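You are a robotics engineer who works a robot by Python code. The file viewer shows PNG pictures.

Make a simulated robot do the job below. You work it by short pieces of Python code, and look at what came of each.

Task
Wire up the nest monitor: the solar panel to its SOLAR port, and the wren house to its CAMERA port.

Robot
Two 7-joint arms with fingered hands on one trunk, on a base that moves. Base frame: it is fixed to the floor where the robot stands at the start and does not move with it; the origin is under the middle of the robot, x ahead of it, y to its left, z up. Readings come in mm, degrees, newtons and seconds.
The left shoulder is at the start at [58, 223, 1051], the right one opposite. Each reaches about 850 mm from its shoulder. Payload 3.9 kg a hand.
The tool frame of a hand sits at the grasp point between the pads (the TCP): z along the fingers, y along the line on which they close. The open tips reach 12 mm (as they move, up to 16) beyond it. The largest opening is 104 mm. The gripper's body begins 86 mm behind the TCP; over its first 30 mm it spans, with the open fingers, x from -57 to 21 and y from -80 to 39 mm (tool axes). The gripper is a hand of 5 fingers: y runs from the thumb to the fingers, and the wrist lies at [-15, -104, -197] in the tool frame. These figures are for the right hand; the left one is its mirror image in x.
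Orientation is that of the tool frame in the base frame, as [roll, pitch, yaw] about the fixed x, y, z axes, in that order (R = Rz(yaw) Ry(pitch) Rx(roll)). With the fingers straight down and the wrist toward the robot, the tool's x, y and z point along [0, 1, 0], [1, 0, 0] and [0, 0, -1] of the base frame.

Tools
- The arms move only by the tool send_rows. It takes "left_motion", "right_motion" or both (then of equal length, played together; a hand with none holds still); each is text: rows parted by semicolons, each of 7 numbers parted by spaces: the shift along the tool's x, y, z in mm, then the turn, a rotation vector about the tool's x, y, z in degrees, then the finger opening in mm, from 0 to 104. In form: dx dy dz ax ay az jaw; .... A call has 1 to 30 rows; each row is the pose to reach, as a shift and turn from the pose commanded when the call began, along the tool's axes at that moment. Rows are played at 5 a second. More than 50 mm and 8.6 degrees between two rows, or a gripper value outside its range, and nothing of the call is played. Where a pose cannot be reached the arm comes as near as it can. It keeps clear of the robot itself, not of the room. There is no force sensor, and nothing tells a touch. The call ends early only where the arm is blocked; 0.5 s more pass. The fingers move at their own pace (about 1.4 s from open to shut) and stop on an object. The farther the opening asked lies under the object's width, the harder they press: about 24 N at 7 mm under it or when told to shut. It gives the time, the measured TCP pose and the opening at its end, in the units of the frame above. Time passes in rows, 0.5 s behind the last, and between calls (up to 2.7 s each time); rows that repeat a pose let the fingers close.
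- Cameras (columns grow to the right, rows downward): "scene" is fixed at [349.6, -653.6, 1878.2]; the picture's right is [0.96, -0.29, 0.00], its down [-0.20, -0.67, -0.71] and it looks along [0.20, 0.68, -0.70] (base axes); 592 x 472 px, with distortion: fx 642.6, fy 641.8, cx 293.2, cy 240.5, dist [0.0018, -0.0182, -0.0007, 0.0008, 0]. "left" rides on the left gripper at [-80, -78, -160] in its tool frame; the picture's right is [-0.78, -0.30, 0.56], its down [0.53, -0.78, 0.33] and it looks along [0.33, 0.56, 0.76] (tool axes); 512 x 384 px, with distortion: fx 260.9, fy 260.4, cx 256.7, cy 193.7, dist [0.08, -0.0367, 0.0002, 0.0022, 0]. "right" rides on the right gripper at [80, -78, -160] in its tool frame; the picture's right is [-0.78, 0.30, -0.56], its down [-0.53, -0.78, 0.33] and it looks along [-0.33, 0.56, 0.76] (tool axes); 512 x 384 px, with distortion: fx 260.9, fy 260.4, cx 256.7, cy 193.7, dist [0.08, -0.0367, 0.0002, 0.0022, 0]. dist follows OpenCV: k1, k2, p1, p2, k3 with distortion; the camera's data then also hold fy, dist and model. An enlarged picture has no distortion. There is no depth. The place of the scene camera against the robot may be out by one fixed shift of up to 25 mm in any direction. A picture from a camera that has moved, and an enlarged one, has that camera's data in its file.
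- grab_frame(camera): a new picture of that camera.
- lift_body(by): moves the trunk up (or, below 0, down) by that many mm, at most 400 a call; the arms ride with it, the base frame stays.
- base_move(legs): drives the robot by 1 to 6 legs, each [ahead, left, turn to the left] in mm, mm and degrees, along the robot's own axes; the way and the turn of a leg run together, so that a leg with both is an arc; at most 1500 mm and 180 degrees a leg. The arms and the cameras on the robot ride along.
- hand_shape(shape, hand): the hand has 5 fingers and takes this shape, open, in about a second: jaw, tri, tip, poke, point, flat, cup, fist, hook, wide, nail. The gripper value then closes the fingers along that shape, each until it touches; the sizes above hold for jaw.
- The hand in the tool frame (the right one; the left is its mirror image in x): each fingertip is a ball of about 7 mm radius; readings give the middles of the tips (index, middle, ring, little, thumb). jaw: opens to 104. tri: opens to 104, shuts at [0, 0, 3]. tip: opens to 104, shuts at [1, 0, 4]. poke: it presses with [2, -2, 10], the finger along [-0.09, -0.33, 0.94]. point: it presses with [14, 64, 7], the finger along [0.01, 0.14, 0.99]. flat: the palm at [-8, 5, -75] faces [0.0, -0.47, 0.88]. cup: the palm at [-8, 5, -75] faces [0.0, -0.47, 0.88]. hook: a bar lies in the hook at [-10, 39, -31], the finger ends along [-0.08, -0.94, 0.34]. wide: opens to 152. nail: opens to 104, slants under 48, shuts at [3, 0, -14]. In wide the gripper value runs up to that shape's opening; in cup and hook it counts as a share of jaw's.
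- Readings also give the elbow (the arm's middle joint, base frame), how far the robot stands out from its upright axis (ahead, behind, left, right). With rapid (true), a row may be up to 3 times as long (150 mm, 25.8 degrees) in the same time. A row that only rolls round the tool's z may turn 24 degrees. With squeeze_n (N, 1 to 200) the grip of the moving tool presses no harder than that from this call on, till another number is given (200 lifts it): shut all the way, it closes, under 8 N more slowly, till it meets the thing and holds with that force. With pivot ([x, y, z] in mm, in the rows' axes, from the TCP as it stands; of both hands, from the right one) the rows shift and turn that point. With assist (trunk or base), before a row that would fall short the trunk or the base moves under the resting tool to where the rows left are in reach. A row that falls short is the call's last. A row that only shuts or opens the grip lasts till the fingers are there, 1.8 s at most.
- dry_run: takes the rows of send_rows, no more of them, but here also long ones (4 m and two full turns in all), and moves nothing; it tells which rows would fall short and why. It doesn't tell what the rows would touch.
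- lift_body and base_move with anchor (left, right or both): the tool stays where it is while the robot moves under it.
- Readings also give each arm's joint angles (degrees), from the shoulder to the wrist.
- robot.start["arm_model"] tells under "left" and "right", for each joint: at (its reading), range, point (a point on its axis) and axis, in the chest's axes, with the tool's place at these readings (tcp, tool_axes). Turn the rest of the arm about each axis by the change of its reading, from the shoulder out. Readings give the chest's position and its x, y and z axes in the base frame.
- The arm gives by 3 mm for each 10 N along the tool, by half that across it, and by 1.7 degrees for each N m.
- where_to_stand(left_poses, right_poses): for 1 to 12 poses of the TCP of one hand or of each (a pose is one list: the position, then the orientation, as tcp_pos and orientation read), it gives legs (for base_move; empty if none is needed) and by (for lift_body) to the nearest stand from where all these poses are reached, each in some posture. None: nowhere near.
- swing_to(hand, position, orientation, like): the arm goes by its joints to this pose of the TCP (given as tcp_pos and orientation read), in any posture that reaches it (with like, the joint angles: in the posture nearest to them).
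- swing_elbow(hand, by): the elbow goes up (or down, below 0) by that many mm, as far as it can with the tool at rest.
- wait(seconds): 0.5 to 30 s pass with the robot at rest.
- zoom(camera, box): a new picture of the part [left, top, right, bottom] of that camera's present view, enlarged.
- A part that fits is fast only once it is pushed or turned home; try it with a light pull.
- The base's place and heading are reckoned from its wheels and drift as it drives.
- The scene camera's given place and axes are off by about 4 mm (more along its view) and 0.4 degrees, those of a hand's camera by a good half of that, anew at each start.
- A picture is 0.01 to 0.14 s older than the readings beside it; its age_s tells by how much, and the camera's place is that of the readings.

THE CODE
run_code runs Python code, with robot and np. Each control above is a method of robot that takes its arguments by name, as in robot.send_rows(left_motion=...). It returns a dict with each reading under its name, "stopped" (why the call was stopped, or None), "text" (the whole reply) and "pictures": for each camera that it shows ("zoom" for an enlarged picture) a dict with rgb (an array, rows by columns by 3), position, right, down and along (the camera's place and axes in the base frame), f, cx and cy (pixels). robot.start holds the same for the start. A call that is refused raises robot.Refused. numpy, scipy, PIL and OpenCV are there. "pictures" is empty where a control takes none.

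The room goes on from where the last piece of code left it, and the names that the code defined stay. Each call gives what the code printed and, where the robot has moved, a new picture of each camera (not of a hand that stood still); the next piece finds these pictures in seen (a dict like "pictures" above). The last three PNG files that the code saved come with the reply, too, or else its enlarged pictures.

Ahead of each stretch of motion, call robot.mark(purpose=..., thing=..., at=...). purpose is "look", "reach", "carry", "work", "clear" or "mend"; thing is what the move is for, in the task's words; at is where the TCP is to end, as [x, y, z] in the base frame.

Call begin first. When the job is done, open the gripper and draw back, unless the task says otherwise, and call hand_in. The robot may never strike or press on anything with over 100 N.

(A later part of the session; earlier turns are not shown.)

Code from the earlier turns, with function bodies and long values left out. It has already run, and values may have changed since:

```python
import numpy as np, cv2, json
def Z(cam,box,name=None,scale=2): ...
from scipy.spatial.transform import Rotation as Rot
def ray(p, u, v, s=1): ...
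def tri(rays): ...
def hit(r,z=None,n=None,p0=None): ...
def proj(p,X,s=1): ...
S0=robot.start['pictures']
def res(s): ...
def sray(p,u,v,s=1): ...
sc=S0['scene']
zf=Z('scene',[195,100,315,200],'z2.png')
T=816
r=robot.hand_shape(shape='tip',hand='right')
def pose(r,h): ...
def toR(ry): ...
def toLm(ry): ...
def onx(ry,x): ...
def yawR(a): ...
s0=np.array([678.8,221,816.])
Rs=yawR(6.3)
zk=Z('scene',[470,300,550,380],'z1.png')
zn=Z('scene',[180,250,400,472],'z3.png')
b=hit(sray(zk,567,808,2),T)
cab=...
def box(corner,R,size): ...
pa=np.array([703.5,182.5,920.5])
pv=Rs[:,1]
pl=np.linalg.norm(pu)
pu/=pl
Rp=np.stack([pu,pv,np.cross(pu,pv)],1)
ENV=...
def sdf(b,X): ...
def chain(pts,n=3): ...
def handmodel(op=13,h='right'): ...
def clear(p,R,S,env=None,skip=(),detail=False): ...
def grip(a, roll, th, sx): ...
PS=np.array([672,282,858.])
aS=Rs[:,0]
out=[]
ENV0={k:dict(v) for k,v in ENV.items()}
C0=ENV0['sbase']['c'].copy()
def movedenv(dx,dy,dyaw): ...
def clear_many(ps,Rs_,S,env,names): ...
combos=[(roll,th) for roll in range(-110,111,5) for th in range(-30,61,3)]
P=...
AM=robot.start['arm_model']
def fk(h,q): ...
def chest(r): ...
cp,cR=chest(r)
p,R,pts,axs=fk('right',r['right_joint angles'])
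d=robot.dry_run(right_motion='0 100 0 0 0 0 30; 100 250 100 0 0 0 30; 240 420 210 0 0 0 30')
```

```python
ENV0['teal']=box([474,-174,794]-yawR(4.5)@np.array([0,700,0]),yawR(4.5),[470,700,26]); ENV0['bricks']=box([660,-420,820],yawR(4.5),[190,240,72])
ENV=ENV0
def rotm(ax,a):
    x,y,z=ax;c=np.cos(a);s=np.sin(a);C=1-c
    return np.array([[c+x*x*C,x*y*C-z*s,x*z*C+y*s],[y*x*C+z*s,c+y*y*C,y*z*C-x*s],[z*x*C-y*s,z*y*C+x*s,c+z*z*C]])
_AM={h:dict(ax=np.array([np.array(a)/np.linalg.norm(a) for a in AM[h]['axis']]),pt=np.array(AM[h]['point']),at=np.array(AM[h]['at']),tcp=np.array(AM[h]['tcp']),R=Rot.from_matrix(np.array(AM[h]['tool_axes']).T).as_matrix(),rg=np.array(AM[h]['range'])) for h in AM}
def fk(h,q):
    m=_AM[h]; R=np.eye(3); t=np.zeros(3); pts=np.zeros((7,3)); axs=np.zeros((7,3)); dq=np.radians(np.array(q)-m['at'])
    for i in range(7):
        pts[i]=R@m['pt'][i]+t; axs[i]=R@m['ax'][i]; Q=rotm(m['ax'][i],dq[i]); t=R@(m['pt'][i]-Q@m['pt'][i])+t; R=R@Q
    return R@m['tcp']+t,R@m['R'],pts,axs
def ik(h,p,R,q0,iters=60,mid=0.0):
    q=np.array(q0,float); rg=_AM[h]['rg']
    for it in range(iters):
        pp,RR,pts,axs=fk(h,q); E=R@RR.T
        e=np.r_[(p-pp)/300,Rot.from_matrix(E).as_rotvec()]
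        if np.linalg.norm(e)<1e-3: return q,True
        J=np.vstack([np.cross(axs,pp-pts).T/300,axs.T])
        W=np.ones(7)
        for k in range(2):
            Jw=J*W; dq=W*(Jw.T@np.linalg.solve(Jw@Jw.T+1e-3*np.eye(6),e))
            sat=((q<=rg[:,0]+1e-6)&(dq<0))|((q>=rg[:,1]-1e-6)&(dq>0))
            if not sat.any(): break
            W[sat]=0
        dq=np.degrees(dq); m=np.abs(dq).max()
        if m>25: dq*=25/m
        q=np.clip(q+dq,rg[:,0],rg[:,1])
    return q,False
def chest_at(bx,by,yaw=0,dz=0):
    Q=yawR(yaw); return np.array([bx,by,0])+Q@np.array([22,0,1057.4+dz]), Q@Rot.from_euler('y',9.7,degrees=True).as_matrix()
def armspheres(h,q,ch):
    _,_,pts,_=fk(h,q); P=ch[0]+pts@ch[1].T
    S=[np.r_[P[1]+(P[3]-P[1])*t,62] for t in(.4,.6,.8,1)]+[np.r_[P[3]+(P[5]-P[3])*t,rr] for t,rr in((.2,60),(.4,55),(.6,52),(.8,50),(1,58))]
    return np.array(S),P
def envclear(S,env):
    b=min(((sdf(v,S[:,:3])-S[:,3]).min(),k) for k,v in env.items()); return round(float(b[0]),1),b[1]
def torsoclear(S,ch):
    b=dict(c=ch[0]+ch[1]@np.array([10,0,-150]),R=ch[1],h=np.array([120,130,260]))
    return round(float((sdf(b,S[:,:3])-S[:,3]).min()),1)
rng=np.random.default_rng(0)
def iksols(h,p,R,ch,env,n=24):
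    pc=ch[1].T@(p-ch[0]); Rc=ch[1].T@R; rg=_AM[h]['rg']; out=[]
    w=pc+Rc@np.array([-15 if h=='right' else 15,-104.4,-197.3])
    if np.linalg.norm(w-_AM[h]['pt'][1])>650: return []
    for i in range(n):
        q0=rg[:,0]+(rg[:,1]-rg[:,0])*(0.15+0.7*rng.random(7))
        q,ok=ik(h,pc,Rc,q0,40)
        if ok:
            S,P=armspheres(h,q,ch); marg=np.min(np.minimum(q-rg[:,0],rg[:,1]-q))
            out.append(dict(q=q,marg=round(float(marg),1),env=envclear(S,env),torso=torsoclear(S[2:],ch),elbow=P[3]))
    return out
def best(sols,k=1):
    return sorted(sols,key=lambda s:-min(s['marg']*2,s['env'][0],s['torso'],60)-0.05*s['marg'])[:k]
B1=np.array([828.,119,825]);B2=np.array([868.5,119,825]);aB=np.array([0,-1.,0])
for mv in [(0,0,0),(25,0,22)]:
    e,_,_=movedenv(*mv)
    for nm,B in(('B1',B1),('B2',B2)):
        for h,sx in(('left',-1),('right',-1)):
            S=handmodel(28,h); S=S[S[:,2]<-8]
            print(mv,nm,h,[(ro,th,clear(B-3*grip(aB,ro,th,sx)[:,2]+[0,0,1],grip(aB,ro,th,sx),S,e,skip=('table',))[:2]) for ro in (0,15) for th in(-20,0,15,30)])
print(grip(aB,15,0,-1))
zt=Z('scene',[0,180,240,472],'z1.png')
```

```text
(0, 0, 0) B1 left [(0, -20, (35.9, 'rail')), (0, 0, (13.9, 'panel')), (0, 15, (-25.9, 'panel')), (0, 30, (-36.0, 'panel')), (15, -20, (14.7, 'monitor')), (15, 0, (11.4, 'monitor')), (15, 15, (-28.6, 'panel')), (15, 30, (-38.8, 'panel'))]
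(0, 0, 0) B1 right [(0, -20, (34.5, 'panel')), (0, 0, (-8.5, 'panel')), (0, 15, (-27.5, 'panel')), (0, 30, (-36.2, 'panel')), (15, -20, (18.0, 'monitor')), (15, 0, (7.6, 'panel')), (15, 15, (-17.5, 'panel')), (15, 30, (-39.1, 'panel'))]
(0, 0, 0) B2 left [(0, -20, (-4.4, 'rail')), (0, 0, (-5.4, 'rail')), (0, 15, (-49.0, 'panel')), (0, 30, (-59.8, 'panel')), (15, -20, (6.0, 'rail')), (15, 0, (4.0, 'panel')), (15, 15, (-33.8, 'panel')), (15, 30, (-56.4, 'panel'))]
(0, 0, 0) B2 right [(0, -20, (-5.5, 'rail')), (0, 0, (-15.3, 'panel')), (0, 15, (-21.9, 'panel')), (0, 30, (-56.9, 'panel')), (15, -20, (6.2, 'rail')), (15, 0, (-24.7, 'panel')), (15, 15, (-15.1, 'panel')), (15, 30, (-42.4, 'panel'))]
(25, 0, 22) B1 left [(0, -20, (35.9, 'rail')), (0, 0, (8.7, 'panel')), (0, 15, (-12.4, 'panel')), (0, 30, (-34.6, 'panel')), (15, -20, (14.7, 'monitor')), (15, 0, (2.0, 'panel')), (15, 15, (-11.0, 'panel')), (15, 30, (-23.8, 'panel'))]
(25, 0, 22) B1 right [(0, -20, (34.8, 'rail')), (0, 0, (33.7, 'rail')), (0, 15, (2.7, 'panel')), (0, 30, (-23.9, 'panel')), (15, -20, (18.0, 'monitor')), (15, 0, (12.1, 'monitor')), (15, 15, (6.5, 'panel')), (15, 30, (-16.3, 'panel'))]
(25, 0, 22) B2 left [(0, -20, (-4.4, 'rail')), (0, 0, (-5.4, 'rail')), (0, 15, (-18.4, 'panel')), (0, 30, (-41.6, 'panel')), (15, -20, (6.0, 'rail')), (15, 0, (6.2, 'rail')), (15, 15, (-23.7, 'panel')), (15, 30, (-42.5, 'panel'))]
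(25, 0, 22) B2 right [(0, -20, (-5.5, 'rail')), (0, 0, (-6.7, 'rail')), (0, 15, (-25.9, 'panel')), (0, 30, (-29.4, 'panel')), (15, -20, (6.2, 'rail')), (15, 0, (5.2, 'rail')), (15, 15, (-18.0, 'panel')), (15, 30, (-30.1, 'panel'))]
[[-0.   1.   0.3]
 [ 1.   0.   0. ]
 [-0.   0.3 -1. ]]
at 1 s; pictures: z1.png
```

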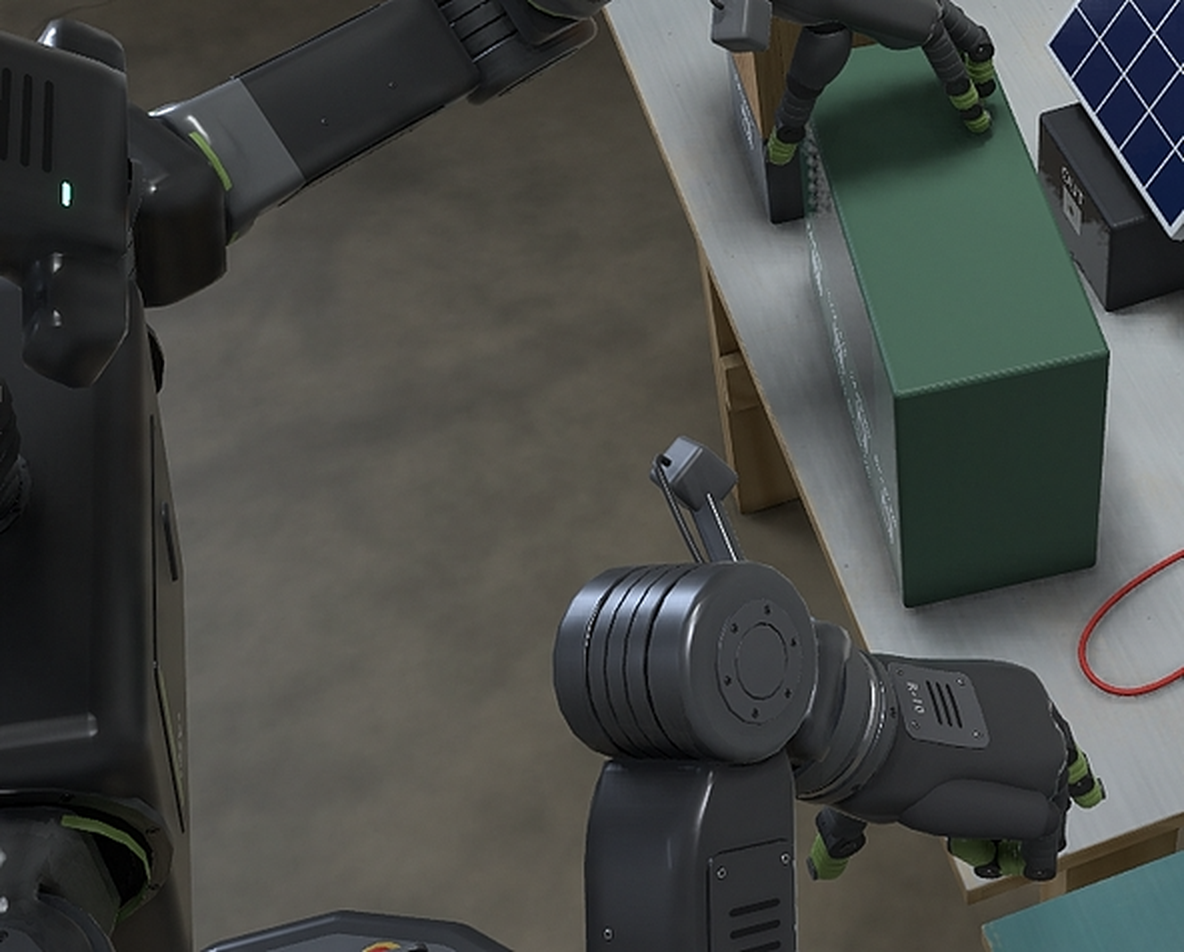

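```python
import time
e1,P1,a1=movedenv(25,0,22)
aR=np.array([44.5,13.4,0]);aR/=np.linalg.norm(aR)
R1=np.array([878,56.5,822.5])-aR*24; R2=np.array([888.5,18.9,822.5])-aR*24
aM=yawR(-1.3)[:,0]; aW=yawR(1)[:,0]
PSOL=np.array([488,204,860.]);PCAM=np.array([486.4,134,860.]);PW=np.array([474,417,868.])
KP=dict(pickR1=(R1+[0,0,3],grip(aR,0,21,1),ENV0),
 insOUT=(P1-a1*18,grip(a1,70,21,1),e1),
 pickR2=(R2+[0,0,3],grip(aR,0,54,-1),e1),
 insSOL=(PSOL-aM*30,grip(aM,45,54,-1),e1),
 pickB2=(B2+[0,0,3],grip(aB,15,-15,-1),e1),
 regrip=(np.array([720,-50,826.]),grip([1,0,0],0,54,-1),e1),
 insCAM=(PCAM-aM*30,grip(aM,90,54,-1),e1),
 insWREN=(PW-aW*30,grip(aW,90,54,-1),e1))
for k,(p,R,e) in KP.items(): print(k,p,'wrist',p+R@np.array([-15,-104,-197]),clear(p,R,handmodel(13)[np.linalg.norm(handmodel(13)[:,:3],axis=1)>22],e))
t=time.time()
for st in [(200,0,0,0),(200,120,0,0),(200,240,0,0),(130,120,0,0),(130,240,0,0),(160,240,-20,0),(0,200,0,0)]:
    ch=chest_at(*st); print(st)
    for k,(p,R,e) in KP.items():
        s=best(iksols('right',p,R,ch,e,14))
        print('    ',k,[(x['q'].round(),x['marg'],x['env'],x['torso'],x['elbow'].round()) for x in s])
print(time.time()-t)
```

```text
pickR1 [855.   49.6 825.5] wrist [ 744.   124.8 1004. ] (7.9, 'panel', [-15.0, -104.0, -197.0])
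insOUT [688.2 249.7 858. ] wrist [ 676.4   93.1 1016.8] (9.6, 'sbase', [3.0, 22.0, -6.0])
pickR2 [865.5  12.  825.5] wrist [ 751.3 -131.   953.4] (2.7, 'table', [3.0, 22.0, -6.0])
insSOL [458.  204.7 860. ] wrist [303.8  44.1 876.9] (21.8, 'monitor', [-44.0, 17.0, -33.0])
pickB2 [868.5 119.  828. ] wrist [719.8  53.5 981.1] (7.2, 'rail', [7.0, 33.0, -27.0])
regrip [720. -50. 826.] wrist [ 569.4 -154.   953.9] (3.2, 'table', [3.0, 22.0, -6.0])
insCAM [456.4 134.7 860. ] wrist [303.   10.2 756. ] (16.5, 'table', [0.0, -19.0, -16.0])
insWREN [444.  416.5 868. ] wrist [295.7 285.9 764. ] (21.8, 'table', [0.0, -22.0, -35.0])
(200, 0, 0, 0)
     pickR1 [(array([  92.,  -14.,  -85.,   44., -141.,  100.,  -45.]), 8.7, (6.7, 'monitor'), 96.1, array([ 569., -123., 1011.]))]
     insOUT [(array([ 116.,   -7., -119.,   75.,  -47.,   33.,  -40.]), 16.3, (6.8, 'monitor'), 89.6, array([ 572., -167., 1133.]))]
     pickR2 [(array([ 86.,  28., -86.,  80., -85.,  25.,  95.]), 50.6, (15.7, 'bricks'), 186.3, array([ 551., -357.,  981.]))]
     insSOL [(array([ 17.,   3., -85., 126., -55., -48.,  14.]), 17.9, (104.5, 'table'), -77.2, array([ 302., -219.,  726.]))]
     pickB2 [(array([ 81.,   1., -74.,  69.,  24., -63.,  76.]), 24.1, (20.7, 'bricks'), 124.9, array([ 572., -210.,  952.]))]
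     regrip [(array([ 87.,  46., -95., 124.,  20., -40.,  -1.]), 20.0, (40.6, 'bricks'), 173.0, array([ 494., -445.,  995.]))]
     insCAM [(array([  28.,   15., -100.,  114., -112.,  -68.,  100.]), 30.4, (73.9, 'teal'), -57.5, array([ 356., -288.,  745.]))]
     insWREN []
(200, 120, 0, 0)
     pickR1 [(array([ 102.,    8., -103.,   71., -123.,   95.,  -35.]), 20.4, (7.7, 'panel'), 137.7, array([ 587., -128., 1060.]))]
     insOUT [(array([ 117.,   14., -120.,   93.,  126.,  -33.,  138.]), 27.4, (6.9, 'monitor'), 136.8, array([ 570., -163., 1140.]))]
     pickR2 [(array([ 103.,   40., -114.,   82.,  -20.,   19.,   41.]), 33.2, (15.7, 'bricks'), 212.7, array([ 522., -299., 1060.]))]
     insSOL []
     pickB2 [(array([ 91.,  22., -90.,  85.,  35., -55.,  84.]), 45.1, (38.8, 'monitor'), 174.0, array([ 567., -207., 1006.]))]
     regrip [(array([ 87.,  67., -95., 125.,  37., -22., -22.]), 19.4, (40.6, 'bricks'), 213.3, array([ 400., -398., 1018.]))]
     insCAM [(array([-38.,   1., -25., 127., -33.,  47.,  19.]), 17.4, (100.2, 'table'), -57.5, array([  28., -102.,  818.]))]
     insWREN [(array([  46.,  -19., -116.,   87.,   93.,   87.,  -82.]), 4.4, (-39.1, 'table'), -32.1, array([434.,  19., 801.]))]
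(200, 240, 0, 0)
     pickR1 [(array([ 93.,  27., -88.,  83.,  44., -98., 134.]), 17.4, (-1.2, 'monitor'), 185.2, array([ 558., -114., 1017.]))]
     insOUT [(array([-62., 147.,  59., 103., -54.,  37., -53.]), 0.0, (-0.5, 'monitor'), 188.3, array([ 532., -147., 1133.]))]
     pickR2 [(array([ 115.,   44., -138.,   75.,   18.,   35.,    9.]), 9.3, (15.7, 'bricks'), 221.0, array([ 497., -203., 1103.]))]
     insSOL []
     pickB2 [(array([  99.,   39., -101.,   92., -139.,   42.,  -97.]), 24.5, (22.8, 'monitor'), 210.4, array([ 527., -172., 1043.]))]
     regrip [(array([-39., 106.,  22., 116.,   9.,   6.,  10.]), 26.8, (40.7, 'bricks'), 280.9, array([ 346., -295., 1103.]))]
     insCAM [(array([-25.,  51., -39., 131.,  30.,  58., -26.]), 13.1, (100.2, 'table'), 41.9, array([ 149., -228.,  863.]))]
     insWREN [(array([  35.,    6., -107.,  110., -105.,  -73.,   96.]), 29.5, (13.3, 'table'), -66.0, array([393.,  -1., 752.]))]
(130, 120, 0, 0)
     pickR1 [(array([ 98.,  -2., -99.,  43.,  54., -86., 129.]), 21.0, (-32.3, 'monitor'), 118.2, array([ 516.,  -72., 1040.]))]
     insOUT [(array([ 126.,   -2., -144.,   74.,    5.,   35.,  -88.]), 2.5, (-1.4, 'monitor'), 87.5, array([ 489.,  -77., 1184.]))]
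     pickR2 [(array([ 90.,  31., -90.,  58., -41.,  36.,  50.]), 53.5, (15.7, 'bricks'), 193.2, array([ 477., -252., 1001.]))]
     insSOL [(array([  80.,   19., -123.,  140.,  131.,   82., -116.]), 4.2, (49.0, 'table'), -8.2, array([ 482., -195.,  934.]))]
     pickB2 [(array([  95.,   14.,  -95.,   63., -134.,   43., -105.]), 29.6, (16.1, 'monitor'), 154.9, array([ 511., -162., 1023.]))]
     regrip [(array([ 49.,  50., -42., 110.,  62., -42., -66.]), 34.2, (40.7, 'bricks'), 228.0, array([ 342., -344.,  889.]))]
     insCAM [(array([  47.,   36., -109.,  123., -105.,  -79.,  113.]), 21.0, (67.0, 'teal'), 11.5, array([ 353., -280.,  829.]))]
     insWREN [(array([ 35., -12., -95.,  84.,  76.,  64., -73.]), 11.1, (77.2, 'table'), -5.4, array([322., -16., 764.]))]
(130, 240, 0, 0)
     pickR1 [(array([  83.,   15.,  -66.,   60., -156.,   94.,  -65.]), 8.1, (-47.3, 'monitor'), 158.0, array([500., -51., 968.]))]
     insOUT [(array([ 128.,   15., -146.,   84.,   -3.,   37.,  -94.]), 1.3, (-2.1, 'monitor'), 133.2, array([ 478.,  -57., 1190.]))]
     pickR2 [(array([ 74.,  33., -48.,  49., -69.,  61.,  47.]), 47.3, (15.7, 'bricks'), 198.1, array([ 449., -150.,  940.]))]
     insSOL []
     pickB2 [(array([ 84.,  29., -75.,  71.,  46., -45.,  55.]), 52.2, (-3.2, 'monitor'), 189.9, array([ 475., -126.,  976.]))]
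     regrip [(array([ 34.,  53., -17., 102.,  85., -50., -95.]), 42.0, (40.6, 'bricks'), 237.6, array([ 290., -241.,  875.]))]
     insCAM [(array([-23.,  33., -20., 127.,  13.,  43.,   1.]), 16.8, (100.2, 'table'), 63.7, array([  53., -154.,  807.]))]
     insWREN [(array([ 34.,   9., -94., 107.,  75.,  63., -75.]), 32.2, (79.1, 'table'), 2.9, array([323., -16., 753.]))]
(160, 240, -20, 0)
     pickR1 [(array([ 100.,  -16., -109.,   32., -115.,   73.,  -63.]), 6.7, (-40.2, 'monitor'), 90.2, array([ 468.,    8., 1049.]))]
     insOUT [(array([ 105.,    3., -106.,   68.,  -50.,   55.,  -69.]), 25.6, (-24.6, 'monitor'), 123.4, array([ 448.,  -98., 1077.]))]
     pickR2 []
     insSOL [(array([  76.,   39., -118.,  142.,  -62.,  -46.,   73.]), 1.6, (104.5, 'table'), 20.1, array([ 298., -253.,  937.]))]
     pickB2 [(array([ 92.,   0., -90.,  51.,  61., -35.,  47.]), 23.4, (-21.9, 'monitor'), 125.3, array([ 451.,  -85., 1009.]))]
     regrip [(array([  54.,   30.,  -36.,   91., -100.,   57.,   81.]), 53.0, (40.6, 'bricks'), 177.2, array([ 288., -207.,  855.]))]
     insCAM [(array([ 28.,  48., -80., 123.,  49.,  52., -28.]), 21.3, (100.2, 'table'), 57.1, array([ 136., -232.,  830.]))]
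     insWREN [(array([  44.,   -3., -112.,  102.,   81.,   65.,  -71.]), 19.9, (80.2, 'table'), -50.1, array([318., -16., 777.]))]
(0, 200, 0, 0)
     pickR1 []
     insOUT [(array([ 103.,  -16.,  143.,   18.,   75.,   78., -103.]), 4.3, (-35.5, 'monitor'), 99.4, array([ 378.,   55., 1056.]))]
     pickR2 []
     insSOL [(array([ 38.,  43., -60., 129., -31., -22.,  39.]), 14.9, (104.5, 'table'), 121.9, array([ 187., -233.,  834.]))]
     pickB2 []
     regrip [(array([ 79.,  47., -74.,  71., -67.,  32.,  72.]), 69.3, (40.6, 'bricks'), 229.0, array([ 283., -251.,  975.]))]
     insCAM [(array([ -1.,  12., -16., 112., -15.,  32.,  30.]), 31.7, (100.2, 'table'), 67.2, array([ 17., -87., 732.]))]
     insWREN [(array([  35.,   -0.,  -73.,   87., -115.,  -47.,  125.]), 22.8, (84.4, 'table'), 36.0, array([203.,  -3., 757.]))]
11.546096563339233
at 1 s; pictures: none, as the robot has not moved
```

```python
CAMT=dict(right=dict(p=np.array([80,-78,-160.]),R=None),left=dict(p=np.array([-80,-78,-160.]),R=None))
for h in('right','left'):
    p,R=pose(robot.start,h); c=S0[h]
    CAMT[h]=dict(p=R.T@(c['position']-p),R=R.T@np.stack([c['right'],c['down'],c['along']],1))
    print(h,CAMT[h]['p'],CAMT[h]['R'].round(3).tolist())
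def camat(h,p,R):
    C=R@CAMT[h]['R']; d={k:S0[h][k] for k in('f','fy','cx','cy','dist')}
    d.update(position=p+R@CAMT[h]['p'],right=C[:,0],down=C[:,1],along=C[:,2]); return d
def los(a,b,spheres=None,env=None,skip=8):
    L=np.linalg.norm(b-a); ts=np.linspace(25,L-skip,60); X=a+np.outer(ts,(b-a)/L); m=1e9
    if spheres is not None: m=min(m,(np.linalg.norm(X[:,None]-spheres[None,:,:3],axis=2)-spheres[:,3]).min())
    if env: m=min(m,min(sdf(v,X).min() for v in env.values()))
    return m
def world(S,p,R): return np.c_[p+S[:,:3]@R.T,S[:,3]]
stA=(200,100,0,0); chA=chest_at(*stA)
qL0=np.array(r['left_joint angles']); qR0=np.array(r['right_joint angles'])
SLo=handmodel(103,'left'); SLo=np.vstack([SLo,[(11,62,-40,11),(11,59,4,8),(28,60,-40,11),(28,60,0,8),(43,57,-19,8),(44,50,-45,10)]])
SLv=SLo[:-10].tolist()+SLo[-6:].tolist(); SLv=np.array(SLv)
pI,RI,_=KP['insOUT']; SRw=world(handmodel(13),pI-a1*12,RI)
cands=[]; t=time.time()
for i in range(6000):
    q=np.clip(qL0+rng.normal(0,1,7)*[25,20,25,15,25,30,25]+[5,0,0,5,0,25,0],_AM['left']['rg'][:,0]+15,_AM['left']['rg'][:,1]-15)
    p,R,pts,_=fk('left',q); p=chA[0]+chA[1]@p; R=chA[1]@R
    c=camat('left',p,R); v=P1-c['position']; dist=np.linalg.norm(v)
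    if v@c['along']<0.7*dist or dist>520: continue
    uv=proj(c,P1)[0]
    if not(45<uv[0]<467 and 45<uv[1]<340): continue
    ang=np.degrees(np.arcsin(v@a1/dist))
    if ang<12: continue
    if los(c['position'],P1-a1*14,world(SLv,p,R),{k:e1[k] for k in('monitor','wren','roof','panel')})<8: continue
    if los(c['position'],P1-a1*4,SRw)<5: continue
    W=np.vstack([world(SLo,p,R),armspheres('left',q,chA)[0]])
    cl=envclear(W,e1)[0]
    if cl<30: continue
    cands.append((np.linalg.norm(q-qL0)+dist*0.2-ang,q,p,R,c['position'],uv,ang,dist,cl))
cands.sort(key=lambda t:t[0]); print(len(cands),time.time()-t)
for c in cands[:8]: print(round(c[0]),c[1].round(),c[2],Rot.from_matrix(c[3]).as_euler('xyz',degrees=True),c[4],c[5],round(c[6]),round(c[7]),c[8])
```

```text
right [  78.5  -77.5 -158.4] [[-0.778, -0.534, -0.333], [0.295, -0.777, 0.556], [-0.555, 0.334, 0.762]]
left [ -80.3  -80.2 -159.7] [[-0.775, 0.535, 0.337], [-0.296, -0.777, 0.555], [0.559, 0.33, 0.761]]
1 2.9929749965667725
149 [ 134.   62.  -73.  115.   95. -100.   39.] [ 612.8  363.4 1129.8] [178.4  -7.   76.6] [ 507.5  286.9 1276.2] [390.1 179. ] 20 463 32.2
at 1 s; pictures: none, as the robot has not moved
```

```python
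def E(rpy): return Rot.from_euler('xyz',rpy,degrees=True).as_matrix()
def ang(Ra,Rb): return np.degrees(np.linalg.norm(Rot.from_matrix(Ra.T@Rb).as_rotvec()))
RSTD=E([180,0,90])
cands=[]; t=time.time()
for i in range(5000):
    R=Rot.from_rotvec(rng.normal(0,1,3)*np.radians([18,18,25])+np.radians([0,-20,0])).as_matrix()@RSTD
    cpos=np.array([rng.uniform(470,580),rng.uniform(270,380),rng.uniform(1170,1320)])
    p=cpos-R@CAMT['left']['p']
    c=camat('left',p,R); v=P1-cpos; dist=np.linalg.norm(v)
    if v@c['along']<0.7*dist: continue
    uv=proj(c,P1)[0]
    if not(45<uv[0]<470 and 45<uv[1]<345): continue
    an=np.degrees(np.arcsin(v@a1/dist))
    if an<13: continue
    if envclear(world(SLo,p,R),e1)[0]<30: continue
    if los(cpos,P1-a1*14,world(SLv,p,R),{k:e1[k] for k in('monitor','wren','roof','panel')})<8: continue
    q,ok=ik('left',chA[1].T@(p-chA[0]),chA[1].T@R,qL0)
    if not ok: continue
    marg=np.min(np.minimum(q-_AM['left']['rg'][:,0],_AM['left']['rg'][:,1]-q))
    cl=envclear(armspheres('left',q,chA)[0],e1)[0]
    if cl<30: continue
    cands.append((np.linalg.norm(q-qL0)*0.5+dist*0.2-an-min(marg,15)*2,q,p,R,cpos,uv,an,dist,cl,marg))
cands.sort(key=lambda t:t[0]); print(len(cands),time.time()-t)
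for c in cands[:8]: print(round(c[0]),c[1].round(),c[2],Rot.from_matrix(c[3]).as_euler('xyz',degrees=True),c[4],c[5],round(c[6]),round(c[7]),c[8],round(c[9]))
# nudge pose
nin=-Rp[:,2]; CP=pa+14*pu+16*pv; print('contact',CP,nin)
S4=handmodel(0); S4b=S4[np.linalg.norm(S4[:,:3],axis=1)>17]
res_=[]
Rpick=KP['pickR1'][1]
for i in range(6000):
    R=Rot.from_rotvec(rng.normal(0,1,3)*np.radians(30)).as_matrix()@Rpick
    if R[:,2]@nin<0.72 or R[0,2]<0.3: continue
    p0=CP-nin*7-R[:,2]*4
    c0=min(clear(p0-[20,0,0],R,S4b,ENV0)[0],clear(p0,R,S4b,ENV0,skip=('panel',))[0])
    c1=min(clear(p0,R,S4b,{'panel':ENV0['panel']})[0],clear(p0+[60,0,0],R,S4b,{'panel':e1['panel']})[0])
    res_.append((min(c0,25)+2*min(c1,6)-0.08*(ang(R,Rpick)+ang(R,RSTD)),c0,c1,R,p0))
res_.sort(key=lambda t:-t[0])
for x in res_[:8]:
    R=x[3]; s=best(iksols('right',x[4]-[20,0,0],R,chA,ENV0,14))
    print(round(x[0]),x[1],x[2],Rot.from_matrix(R).as_euler('xyz',degrees=True),R[:,2].round(2).tolist(),round(ang(R,Rpick)),round(ang(R,RSTD)),x[4]+R@[-15,-104,-197],[(y['q'].round(),y['marg'],y['env'],y['elbow'].round()) for y in s])
```

```text
19 3.2618815898895264
109 [ 129.   63.  -64.  120.   90. -115.   63.] [ 588.3  393.8 1129.2] [177.7  -1.2 102.7] [ 522.1  293.3 1283.8] [439.1 179.1] 18 464 34.8 0
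113 [ 124.   65.  -59.  110.   99. -115.   38.] [ 580.4  417.7 1124.9] [-171.5   -3.2   82.1] [ 512.9  336.7 1290. ] [385.  121.9] 16 479 31.6 0
115 [ 137.   56.  -77.  110.   92. -115.   61.] [ 612.1  379.2 1134.4] [-175.8   -5.6  103. ] [ 567.1  270.3 1290.9] [435.3 169.8] 15 454 37.3 0
116 [ 136.   53.  -65.  108.   94. -115.   27.] [ 593.2  366.5 1189.8] [-177.5  -19.1   68.9] [ 478.4  272.2 1317.5] [406.6 144.5] 22 512 39.1 0
116 [ 120.   68.  -46.  120.   95. -115.   65.] [ 563.6  399.7 1148.5] [176.7   9.7 101.2] [ 486.4  330.2 1314.6] [402.  197.3] 18 511 38.3 0
118 [ 137.   66.  -69.  118.   94. -115.   60.] [ 572.   411.5 1145.6] [178.1  -0.7 102.5] [ 506.3  312.8 1301.6] [446.  169.6] 18 489 54.7 0
119 [ 137.   66.  -64.  122.   93. -115.   67.] [ 564.   396.1 1159.1] [171.6   2.5 104.6] [ 483.1  298.7 1308.6] [443.3 202.4] 20 504 54.8 0
119 [ 133.   64.  -60.  124.   96. -115.   76.] [ 559.   370.4 1152.7] [174.    7.9 106.3] [ 483.1  286.9 1312.9] [403.5 208.5] 21 507 45.2 0
contact [710.1 199.3 931.7] [ 0.8  0.1 -0.6]
-5 -7.1 6.2 [-166.9  -15.9   -9.3] [0.3, 0.18, -0.94] 26 99 [ 640.   266.  1142.7] [(array([119., -13., -96.,  70., -84., 111.,   2.]), 4.2, (59.8, 'wren'), array([ 557.,  -30., 1154.]))]
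-5 -6.0 7.5 [-163.3  -13.6  -18.8] [0.31, 0.2, -0.93] 35 108 [ 654.5  259.9 1148.5] [(array([119., -12., -97.,  68., -79., 109.,   8.]), 5.5, (70.0, 'wren'), array([ 558.,  -33., 1155.]))]
-6 -5.9 6.5 [-167.8  -14.3  -20.9] [0.3, 0.11, -0.95] 36 110 [ 661.7  278.4 1143.9] [(array([119., -17., -98.,  61., -78., 114.,   8.]), 1.2, (54.1, 'wren'), array([ 551.,  -11., 1150.]))]
-6 -6.8 7.4 [-167.8  -16.1  -16.2] [0.32, 0.13, -0.94] 32 106 [ 649.2  276.4 1141.7] [(array([118., -15., -97.,  65., -82., 113.,   7.]), 1.6, (51.6, 'wren'), array([ 554.,  -17., 1150.]))]
-6 -6.9 6.1 [-171.7  -16.8  -17.2] [0.32, 0.05, -0.95] 32 107 [ 653.4  291.9 1136.3] [(array([ 125.,  -20., -108.,   60.,  -70.,  110.,    4.]), 2.6, (36.9, 'wren'), array([ 533.,    9., 1176.]))]
-7 -6.4 5.3 [-159.   -13.9  -13.5] [0.3, 0.3, -0.91] 32 103 [ 643.8  239.1 1150.7] [(array([117.,  -8., -93.,  75., -84., 107.,   6.]), 8.1, (75.1, 'monitor'), array([ 566.,  -58., 1148.]))]
-7 -9.4 5.9 [-171.4  -17.9   -3.7] [0.31, 0.13, -0.94] 20 94 [ 629.4  276.4 1135.3] [(array([ 129.,  -17., -109.,   71.,  -74.,  103.,   -4.]), 6.2, (46.6, 'wren'), array([ 532.,  -10., 1196.]))]
-7 -7.6 5.6 [-175.2  -18.4  -14. ] [0.32, 0.01, -0.95] 30 104 [ 647.9  302.3 1129.5] [(array([ 122.,  -22., -105.,   59.,  -77.,  114.,    2.]), 0.5, (23.5, 'wren'), array([ 536.,   16., 1162.]))]
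at 1 s; pictures: none, as the robot has not moved
```

```python
x=res_[0]; print(clear(x[4]-[20,0,0],x[3],S4b,ENV0,detail=True),clear(x[4],x[3],S4b,ENV0,detail=True))
def leftsearch(ch,target,axis,env,boxlo,boxhi,q0,Rnom,n=5000,minang=13,sig=(18,18,25),avoid=None):
    cands=[]
    for i in range(n):
        R=Rot.from_rotvec(rng.normal(0,1,3)*np.radians(sig)).as_matrix()@Rnom
        cpos=rng.uniform(boxlo,boxhi); p=cpos-R@CAMT['left']['p']
        c=camat('left',p,R); v=target-cpos; dist=np.linalg.norm(v)
        if v@c['along']<0.7*dist: continue
        uv=proj(c,target)[0]
        if not(45<uv[0]<470 and 45<uv[1]<345): continue
        an=np.degrees(np.arcsin(v@axis/dist))
        if an<minang: continue
        if envclear(world(SLo,p,R),env)[0]<30: continue
        if los(cpos,target-axis*14,world(SLv,p,R),{k:env[k] for k in('monitor','wren','roof','panel')})<8: continue
        q,ok=ik('left',ch[1].T@(p-ch[0]),ch[1].T@R,q0)
        if not ok: continue
        marg=np.min(np.minimum(q-_AM['left']['rg'][:,0],_AM['left']['rg'][:,1]-q))
        cl=envclear(armspheres('left',q,ch)[0],env)[0]
        if cl<30: continue
        cands.append((np.linalg.norm(q-q0)*0.5+dist*0.2-an-min(marg,15)*2,q,p,R,cpos,uv,an,dist,cl,marg))
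    cands.sort(key=lambda t:t[0])
    for c in cands[:6]: print(round(c[0]),c[1].round(),c[2],Rot.from_matrix(c[3]).as_euler('xyz',degrees=True),c[4],c[5],round(c[6]),round(c[7]),c[8],round(c[9]))
    return cands
for st in [(200,100,0,130),(190,60,0,130)]:
    ch=chest_at(*st); print(st)
    lc=leftsearch(ch,P1,a1,e1,[470,270,1170],[580,380,1320],qL0,E([180,0,90]),n=4000)
    for k,(p,R,e) in list(KP.items())[:6]:
        s=best(iksols('right',p,R,ch,e,14))
        print('    ',k,[(x['q'].round(),x['marg'],x['env'],x['torso'],x['elbow'].round()) for x in s])
```

```text
{'monitor': (-7.1, [-42.0, -11.0, -93.0]), 'sbase': (51.5, [0.0, -14.0, -16.0]), 'panel': (21.7, [3.0, 18.0, -5.0]), 'wren': (59.9, [-15.0, -104.0, -197.0]), 'roof': (62.2, [-15.0, -104.0, -197.0]), 'table': (118.0, [3.0, 18.0, -5.0]), 'rail': (226.6, [3.0, 18.0, -5.0]), 'wall': (183.0, [83.0, -86.0, -168.0]), 'teal': (336.5, [8.0, 35.0, -36.0]), 'bricks': (331.7, [8.0, 35.0, -36.0])} {'monitor': (12.8, [-42.0, -11.0, -93.0]), 'sbase': (52.0, [0.0, -14.0, -16.0]), 'panel': (6.2, [3.0, 18.0, -5.0]), 'wren': (63.4, [-15.0, -104.0, -197.0]), 'roof': (68.2, [-15.0, -104.0, -197.0]), 'table': (118.0, [3.0, 18.0, -5.0]), 'rail': (207.8, [3.0, 18.0, -5.0]), 'wall': (163.1, [83.0, -86.0, -168.0]), 'teal': (335.0, [8.0, 35.0, -36.0]), 'bricks': (330.2, [8.0, 35.0, -36.0])}
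(200, 100, 0, 130)
74 [ 70.  62. -20. 124.  73. -98.  19.] [ 659.9  398.8 1149.2] [172.3  -9.8  68.3] [ 527.8  339.3 1281. ] [446.2 189.9] 15 465 33.6 17
83 [  78.   66.  -28.  131.   77. -107.   28.] [ 607.7  407.4 1138.1] [-179.   -14.1   72.1] [ 498.2  319.7 1274.9] [415.3 131.6] 19 469 57.2 8
83 [ 65.  64. -13. 133.  68. -95.  36.] [ 646.5  384.3 1162.4] [163.   -2.5  79.7] [ 509.8  321.8 1288.1] [455.4 248.2] 17 476 40.6 11
83 [  87.   57.  -41.  126.   71. -112.   47.] [ 636.1  367.9 1126.8] [-176.7   -7.9   85.9] [ 558.3  271.  1278.2] [413.  172.7] 16 445 34.4 3
84 [  78.   61.  -19.  127.   75. -103.   17.] [ 640.   393.7 1194. ] [168.9 -15.6  65.9] [ 493.1  333.1 1308.6] [463.5 191. ] 17 503 37.8 12
84 [  67.   66.  -15.  128.   75. -104.   30.] [ 625.7  418.4 1143.5] [175.8  -6.1  78.2] [ 516.4  343.  1287.5] [436.2 169.3] 15 476 49.6 11
     pickR1 [(array([ 79.,   2., -89.,  57.,  33., -92., 141.]), 23.5, (7.0, 'monitor'), 124.2, array([ 567., -113., 1067.]))]
     insOUT [(array([  90.,   12., -106.,   83.,  -84.,   38.,  -35.]), 35.4, (6.6, 'monitor'), 152.3, array([ 577., -175., 1119.]))]
     pickR2 [(array([ 78.,  34., -96.,  69., -29.,  20.,  33.]), 50.6, (15.7, 'bricks'), 197.7, array([ 523., -288., 1076.]))]
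     insSOL [(array([ 11.,  28., -83., 120., -91., -36.,  58.]), 24.0, (104.5, 'table'), -55.3, array([ 269., -257.,  882.]))]
     pickB2 [(array([ 59.,  11., -60.,  73.,  10., -51.,  65.]), 33.8, (17.9, 'monitor'), 123.7, array([ 511., -167.,  976.]))]
     regrip [(array([ 26.,  47., -41., 112.,  44., -29., -65.]), 31.9, (40.7, 'bricks'), 207.8, array([ 341., -354.,  963.]))]
(190, 60, 0, 130)
76 [  83.   70.  -38.  130.   71. -107.   31.] [ 607.   403.5 1128.1] [-177.7  -18.3   81.5] [ 515.2  288.4 1257.3] [444.4 112.7] 20 443 73.4 8
76 [ 62.  73. -13. 129.  74. -97.  26.] [ 615.3  405.1 1140.2] [173.8 -10.9  78.6] [ 499.1  319.3 1272.5] [441.4 163.7] 19 466 72.1 15
76 [ 59.  64.  -9. 129.  73. -94.  37.] [ 637.2  353.2 1145.1] [168.2   4.4  81.1] [ 516.8  301.9 1290.9] [395.3 249.1] 18 474 30.9 15
77 [  64.   65.  -17.  132.   58. -103.   55.] [ 646.8  384.  1142.7] [166.3   4.2 102.9] [ 549.7  289.7 1284.4] [462.9 271.9] 15 455 33.7 12
80 [  71.   70.  -24.  118.   73. -101.    2.] [ 638.7  447.2 1133.5] [-174.5  -20.3   64.1] [ 522.6  355.5 1261.9] [442.1  79.2] 15 453 65.2 14
80 [ 70.  65. -19. 121.  79. -94.   1.] [ 651.4  376.9 1156.4] [174.2 -17.3  54.5] [ 502.7  333.6 1276.4] [425.5 178.5] 18 470 41.4 21
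     pickR1 [(array([ 100.,  -18., -147.,   44.,  -88.,   67.,  -30.]), 0.0, (7.7, 'panel'), 90.3, array([ 557.,  -49., 1167.]))]
     insOUT [(array([ 84.,   6., -99.,  75., -88.,  44., -36.]), 29.2, (2.4, 'monitor'), 136.9, array([ 565., -179., 1093.]))]
     pickR2 [(array([ 80.,  28., -99.,  65., -28.,  17.,  34.]), 48.0, (15.8, 'bricks'), 184.5, array([ 530., -298., 1078.]))]
     insSOL [(array([ 20.,  21., -90., 115., -83., -42.,  54.]), 28.8, (104.5, 'table'), -45.4, array([ 304., -259.,  872.]))]
     pickB2 [(array([  99.,   -1., -133.,   64.,   31.,  -34.,  125.]), 14.4, (34.9, 'monitor'), 123.1, array([ 576., -143., 1162.]))]
     regrip [(array([ 41.,  47., -60., 111.,  27., -27., -41.]), 33.5, (40.7, 'bricks'), 205.2, array([ 381., -390.,  984.]))]
at 1 s; pictures: none, as the robot has not moved
```

```python
stA=(200,100,0,110); chA=chest_at(*stA)
res_=[]
Rins=KP['insOUT'][1]
for i in range(8000):
    R=Rot.from_rotvec(rng.normal(0,1,3)*np.radians(35)).as_matrix()@[Rins,RSTD][i%2]
    if R[:,2]@nin<0.6 or R[0,2]<0.3: continue
    p0=CP-nin*7-R[:,2]*4
    c0=min(clear(p0-[10,0,0],R,S4b,ENV0,skip=('panel',))[0],clear(p0,R,S4b,ENV0,skip=('panel',))[0])
    c1=min(clear(p0,R,S4b,{'panel':ENV0['panel']})[0],clear(p0+[60,0,0],R,S4b,{'panel':e1['panel']})[0])
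    res_.append((min(c0,22)+2*min(c1,6)-0.08*(ang(R,Rpick)+ang(R,RSTD))+10*R[0,2],c0,c1,R,p0))
res_.sort(key=lambda t:-t[0])
for x in res_[:8]:
    R=x[3]; s=best(iksols('right',x[4]-[10,0,0],R,chA,ENV0,14))
    print(round(x[0]),x[1],x[2],Rot.from_matrix(R).as_euler('xyz',degrees=True),R[:,2].round(2).tolist(),round(ang(R,Rpick)),round(ang(R,RSTD)),x[4]+R@[-15,-104,-197],[(y['q'].round(),y['marg'],y['env'],y['elbow'].round()) for y in s])
```

```text
9 19.5 4.7 [-159.2   41.2  -88.3] [0.34, 0.63, -0.7] 122 174 [ 734.3   62.6 1114.8] [(array([ 91.,  17., -86.,  82., -62.,  65.,  48.]), 40.3, (84.2, 'monitor'), array([ 575., -201., 1116.]))]
8 12.5 7.0 [-155.9    5.7  -65. ] [0.33, 0.26, -0.91] 85 157 [ 719.5  197.2 1162.2] [(array([ 107.,   -5., -101.,   65.,  114.,  -88., -138.]), 18.1, (88.7, 'panel'), array([ 582.,  -75., 1198.]))]
8 15.6 5.6 [-146.2   39.3  -69.1] [0.33, 0.69, -0.64] 110 172 [ 727.3   67.4 1119.4] [(array([ 88.,  17., -81.,  83., -70.,  70.,  39.]), 39.8, (77.6, 'monitor'), array([ 573., -199., 1101.]))]
7 2.7 6.6 [-162.8  -15.1  -15.4] [0.32, 0.22, -0.92] 32 105 [ 645.2  256.2 1147.1] [(array([ 116.,  -15., -114.,   72.,  -77.,   91.,    9.]), 8.1, (72.6, 'wren'), array([ 560.,  -21., 1244.]))]
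7 9.2 7.4 [-154.3    3.4  -53.3] [0.32, 0.3, -0.9] 74 145 [ 708.7  204.  1162.6] [(array([ 106.,   -5., -100.,   67.,  109.,  -91., -147.]), 17.8, (94.8, 'panel'), array([ 582.,  -74., 1196.]))]
7 3.2 5.5 [-175.4  -17.8  -13.9] [0.31, 0.0, -0.95] 30 104 [ 649.9  302.5 1130. ] []
6 12.4 6.7 [-141.8   37.5  -65.4] [0.36, 0.69, -0.62] 108 170 [ 717.3   68.8 1121.4] [(array([ 80.,  15., -70.,  86., -82.,  77.,  41.]), 38.2, (61.4, 'monitor'), array([ 565., -192., 1063.]))]
5 5.2 6.2 [-160.5   -7.7  -42. ] [0.32, 0.16, -0.93] 58 132 [ 691.8  252.  1156. ] [(array([104., -13., -98.,  60., -82., 104.,  26.]), 9.9, (96.5, 'wren'), array([ 573.,  -30., 1182.]))]
at 1 s; pictures: none, as the robot has not moved
```

```python
def short(r):
    for k in r['text'].split('\n'):
        if not k.startswith(('stands','trunk travel')): print(k)
    if r.get('stopped'): print('STOPPED',r['stopped'])
gam=np.radians(25); zt_=np.cos(gam)*pv-np.sin(gam)*pu; RPIN=np.stack([np.cross(nin,zt_),nin,zt_],1)
PPIN=pa+32*pu+13*pv+5.6*nin-3*zt_
print(PPIN,Rot.from_matrix(RPIN).as_euler('xyz',degrees=True),ang(RPIN,RSTD),ang(RPIN,Rpick))
print(clear(PPIN,RPIN,handmodel(36),ENV0,detail=True))
print([(y['q'].round(),y['marg'],y['env'],y['elbow'].round()) for y in best(iksols('right',PPIN,RPIN,chA,ENV0,14),3)])
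robot.mark(purpose='reach',thing='solar panel',at=PPIN.round().tolist())
r=robot.lift_body(by=110); short(r)
```

```text
[726.6 195.4 943.8] [-119.4  -46.5   44.2] 72.13387934309904 82.49781720007381
{'monitor': (55.4, [-15.0, -104.0, -197.0]), 'sbase': (34.3, [1.0, 24.0, 3.0]), 'panel': (10.4, [-9.0, 2.0, -28.0]), 'wren': (192.0, [0.0, -25.0, 3.0]), 'roof': (210.9, [0.0, -25.0, 3.0]), 'table': (87.8, [-44.0, 17.0, -33.0]), 'rail': (141.2, [8.0, 38.0, -37.0]), 'wall': (139.5, [11.0, 28.0, -78.0]), 'teal': (233.3, [-15.0, -104.0, -197.0]), 'bricks': (191.1, [-15.0, -104.0, -197.0])}
[(array([ 77.,  26., -76.,  90.,  86., -45.,  90.]), 48.7, (55.4, 'monitor'), array([ 541., -248., 1049.])), (array([  98.,   25., -106.,   90.,  109.,  -24.,   85.]), 40.7, (55.4, 'monitor'), array([ 563., -246., 1150.])), (array([ 103.,   24., -112.,   90.,  117.,  -20.,   81.]), 34.7, (55.3, 'monitor'), array([ 566., -240., 1170.]))]
time_s: 2.8
left_tcp_pos: [524.5, 212.4, 1141.9]
left_orientation: [-179.7, 0.0, 90.0]
left_opening: 103.5
left_shape: jaw
left_fingertips: [[-5.4, 58.5, 2.7], [11.3, 58.9, 3.6], [28.2, 59.6, -0.5], [42.6, 57.1, -19.0], [-0.3, -58.9, 1.6]]
left_joint angles: [77.8, 32.0, -33.2, 100.7, 49.1, -114.3, 37.5]
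left_elbow: [301.8, 390.4, 1111.7]
right_tcp_pos: [450.5, -227.3, 1146.0]
right_orientation: [-179.6, 0.0, 90.0]
right_opening: 103.6
right_shape: tip
right_fingertips: [[1.2, 58.9, 1.6], [-9.8, -4.4, -47.0], [-24.8, -7.1, -54.7], [-36.3, -7.7, -61.9], [-0.3, -59.2, 2.1]]
right_joint angles: [91.8, 51.7, -52.9, 116.0, -107.8, 104.7, -125.4]
right_elbow: [238.9, -474.4, 1177.7]
robot x, y, heading: [-1.2, 0.1, 0.2]
chest position: [-14.6, -0.6, 1168.7]
chest axes: [[0.999, 0.0, -0.0456], [0.0, 1.0, 0.0003], [0.0456, -0.0003, 0.999]]
at 3 s; pictures: scene, right, left
```

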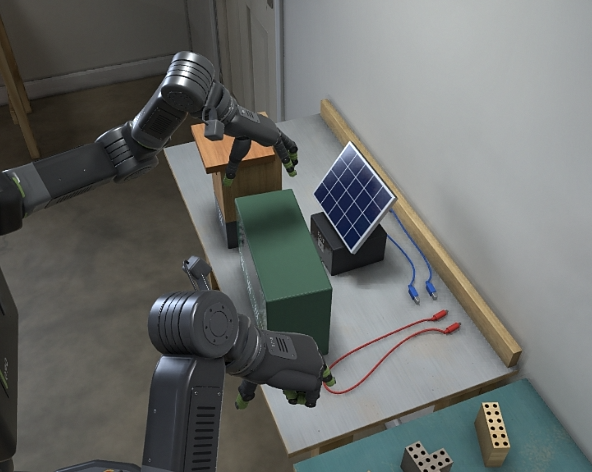

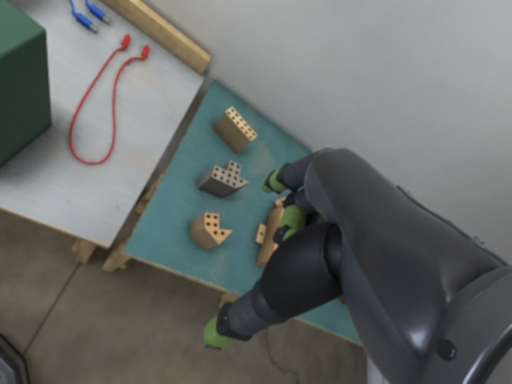

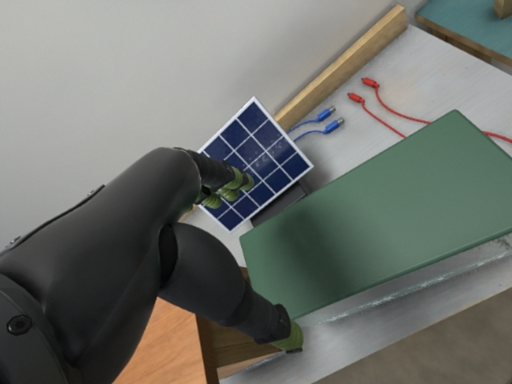

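```python
ST=r
CMD={h:pose(r,h) for h in('left','right')}; JAW={'left':104.,'right':104.}
def chest_shift(r,dx=0,dy=0):
    c,R=chest(r); return c+[dx,dy,0],R
def smoothpath(p0,R0,wps,vmax=40,wmax=7.5,n=None,ease=True,blend=0.0):
    # wps: list of (p,R); dense piecewise path, optional corner rounding, eased timing
    P=[np.array(p0,float)]+[np.array(w[0],float) for w in wps]; Rr=[R0]+[w[1] for w in wps]
    seg=[max(np.linalg.norm(P[i+1]-P[i])/vmax,ang(Rr[i],Rr[i+1])/wmax,1e-3) for i in range(len(wps))]
    cum=np.r_[0,np.cumsum(seg)]; L=cum[-1]
    def at(s):
        s=min(max(s,0),L); i=min(np.searchsorted(cum,s,side='right')-1,len(seg)-1); t=(s-cum[i])/seg[i]
        return P[i]+(P[i+1]-P[i])*t, Rr[i]@Rot.from_rotvec(Rot.from_matrix(Rr[i].T@Rr[i+1]).as_rotvec()*t).as_matrix()
    if n is None: n=max(1,int(np.ceil(L+(1.2 if ease and L>1.5 else 0))))
    w=np.ones(n)
    if ease and n>=3: w[0]=0.5; w[-1]=0.35
    ss=np.cumsum(w)/w.sum()*L; out=[]
    for s in ss:
        b=min(blend,s,L-s)
        if b>0:
            A=[at(s+k*b) for k in(-1,-.5,0,.5,1)]
            out.append((np.mean([a[0] for a in A],0),Rot.from_matrix([a[1] for a in A]).mean().as_matrix()))
        else: out.append(at(s))
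    return out
def rows(h,path,jaws):
    p0,R0=CMD[h]; out=[]
    for (p,R),j in zip(path,jaws):
        out.append(' '.join('%.2f'%v for v in np.r_[R0.T@(p-p0),np.degrees(Rot.from_matrix(R0.T@R).as_rotvec()),j]))
    return '; '.join(out)
def preview(h,path,env,op=None,ch=None,q=None,skip=(),verbose=True,S=None):
    ch=ch or chest(ST); q=np.array(ST[h+'_joint angles']) if q is None else q
    S=handmodel(op or 30,h) if S is None else S; S=S[np.linalg.norm(S[:,:3],axis=1)>0]; worst=(1e9,); worsta=(1e9,)
    for i,(p,R) in enumerate(path):
        q,ok=ik(h,ch[1].T@(p-ch[0]),ch[1].T@R,q)
        A,Pj=armspheres(h,q,ch); c=clear(p,R,S,env,skip); ca=envclear(A,env); marg=np.min(np.minimum(q-_AM[h]['rg'][:,0],_AM[h]['rg'][:,1]-q))
        if verbose: print(i,p,ok,q.round(),'m',round(marg),'hand',c,'arm',ca,'torso',torsoclear(A[2:],ch),'elb',Pj[3].round())
    return q
def send(left=None,right=None,jl=None,jr=None,dry=False,quiet=False,**kw):
    global ST
    a={}; paths=dict(left=left,right=right); js=dict(left=jl,right=jr)
    for h in paths:
        if paths[h] is None: continue
        n=len(paths[h]); j=js[h]
        if j is None: j=[JAW[h]]*n
        elif np.isscalar(j): j=[j]*n
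        js[h]=j; a[h+'_motion']=rows(h,paths[h],j)
    if dry:
        d=robot.dry_run(**a); print(d['text']); return d
    r=robot.send_rows(**a,**kw); ST=r
    for h in paths:
        if paths[h] is None: continue
        CMD[h]=(np.array(paths[h][-1][0]),paths[h][-1][1]); JAW[h]=js[h][-1]
        p,R=pose(r,h); print(h,'t',r['time_s'],'pos',p,'err',p-CMD[h][0],'ang err',np.degrees(Rot.from_matrix(R@CMD[h][1].T).as_rotvec()),'open',r[h+'_opening'],'q',r[h+'_joint angles'],'elbow',r[h+'_elbow'])
    extra=[k for k in r['text'].split('\n') if not k.startswith(('time_s','left_','right_','stands','trunk travel','robot x','chest'))]
    if extra: print(extra)
    if r.get('stopped'): print('STOPPED',r['stopped'])
    return r
chA=chest_shift(ST,235,100); qL=np.array(ST['left_joint angles'])
lc=leftsearch(chA,P1,a1,e1,[480,290,1230],[560,360,1310],qL,E([175,-10,78]),n=2500,sig=(10,10,14))
for k,(p,R,e) in list(KP.items())[:6]:
    s=best(iksols('right',p,R,chA,e,14))
    print('    ',k,[(x['q'].round(),x['marg'],x['env'],x['torso'],x['elbow'].round()) for x in s])
```

```text
94 [  78.   62.  -36.  129.   70. -114.   43.] [ 622.   408.1 1129.6] [179.4 -12.1  88.5] [ 537.2  298.5 1268. ] [462.8 146.2] 17 444 38.0 1
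94 [  76.   65.  -30.  137.   71. -112.   52.] [ 601.   394.7 1139.7] [171.7  -8.1  92. ] [ 502.   291.  1273.2] [456.9 179.9] 21 463 47.5 3
94 [  78.   64.  -35.  129.   72. -114.   38.] [ 613.2  414.6 1130.1] [-178.5  -14.6   83.9] [ 525.2  304.8 1266.4] [453.1 123.1] 18 448 43.7 1
94 [  78.   64.  -34.  130.   74. -114.   31.] [ 607.8  416.1 1132.1] [-176.9  -17.7   77.2] [ 510.3  308.8 1263.8] [438.4 106.3] 19 453 44.3 1
95 [  75.   64.  -31.  128.   71. -114.   29.] [ 619.7  431.1 1133.2] [-177.7  -17.7   79.1] [ 523.6  321.2 1263.9] [464.2 101.8] 17 449 40.4 1
95 [  90.   64.  -49.  128.   72. -115.   30.] [ 613.1  425.3 1135.6] [-173.4  -24.7   76.8] [ 520.9  299.9 1254.7] [463.5  65.8] 19 439 60.9 0
     pickR1 [(array([  88.,   -1., -118.,   58., -119.,   81.,  -28.]), 21.5, (7.7, 'panel'), 121.9, array([ 584.,  -97., 1133.]))]
     insOUT [(array([  94.,    8., -121.,   84.,  -66.,   27.,  -41.]), 26.0, (12.3, 'monitor'), 143.4, array([ 585., -153., 1168.]))]
     pickR2 [(array([  52.,   31.,  -59.,   71.,  101.,  -36., -120.]), 52.2, (15.7, 'bricks'), 173.7, array([ 487., -276.,  988.]))]
     insSOL [(array([ -25.,   16.,  -52.,  123., -134.,   -4.,   86.]), 21.4, (104.5, 'table'), -91.6, array([ 120., -197.,  879.]))]
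     pickB2 [(array([  91.,   10., -124.,   74.,   26.,  -39.,  118.]), 22.8, (39.0, 'monitor'), 147.0, array([ 583., -162., 1146.]))]
     regrip [(array([ 14.,  41., -30., 114.,  48., -37., -74.]), 30.2, (40.7, 'bricks'), 182.1, array([ 324., -330.,  921.]))]
at 3 s; pictures: none, as the robot has not moved
```

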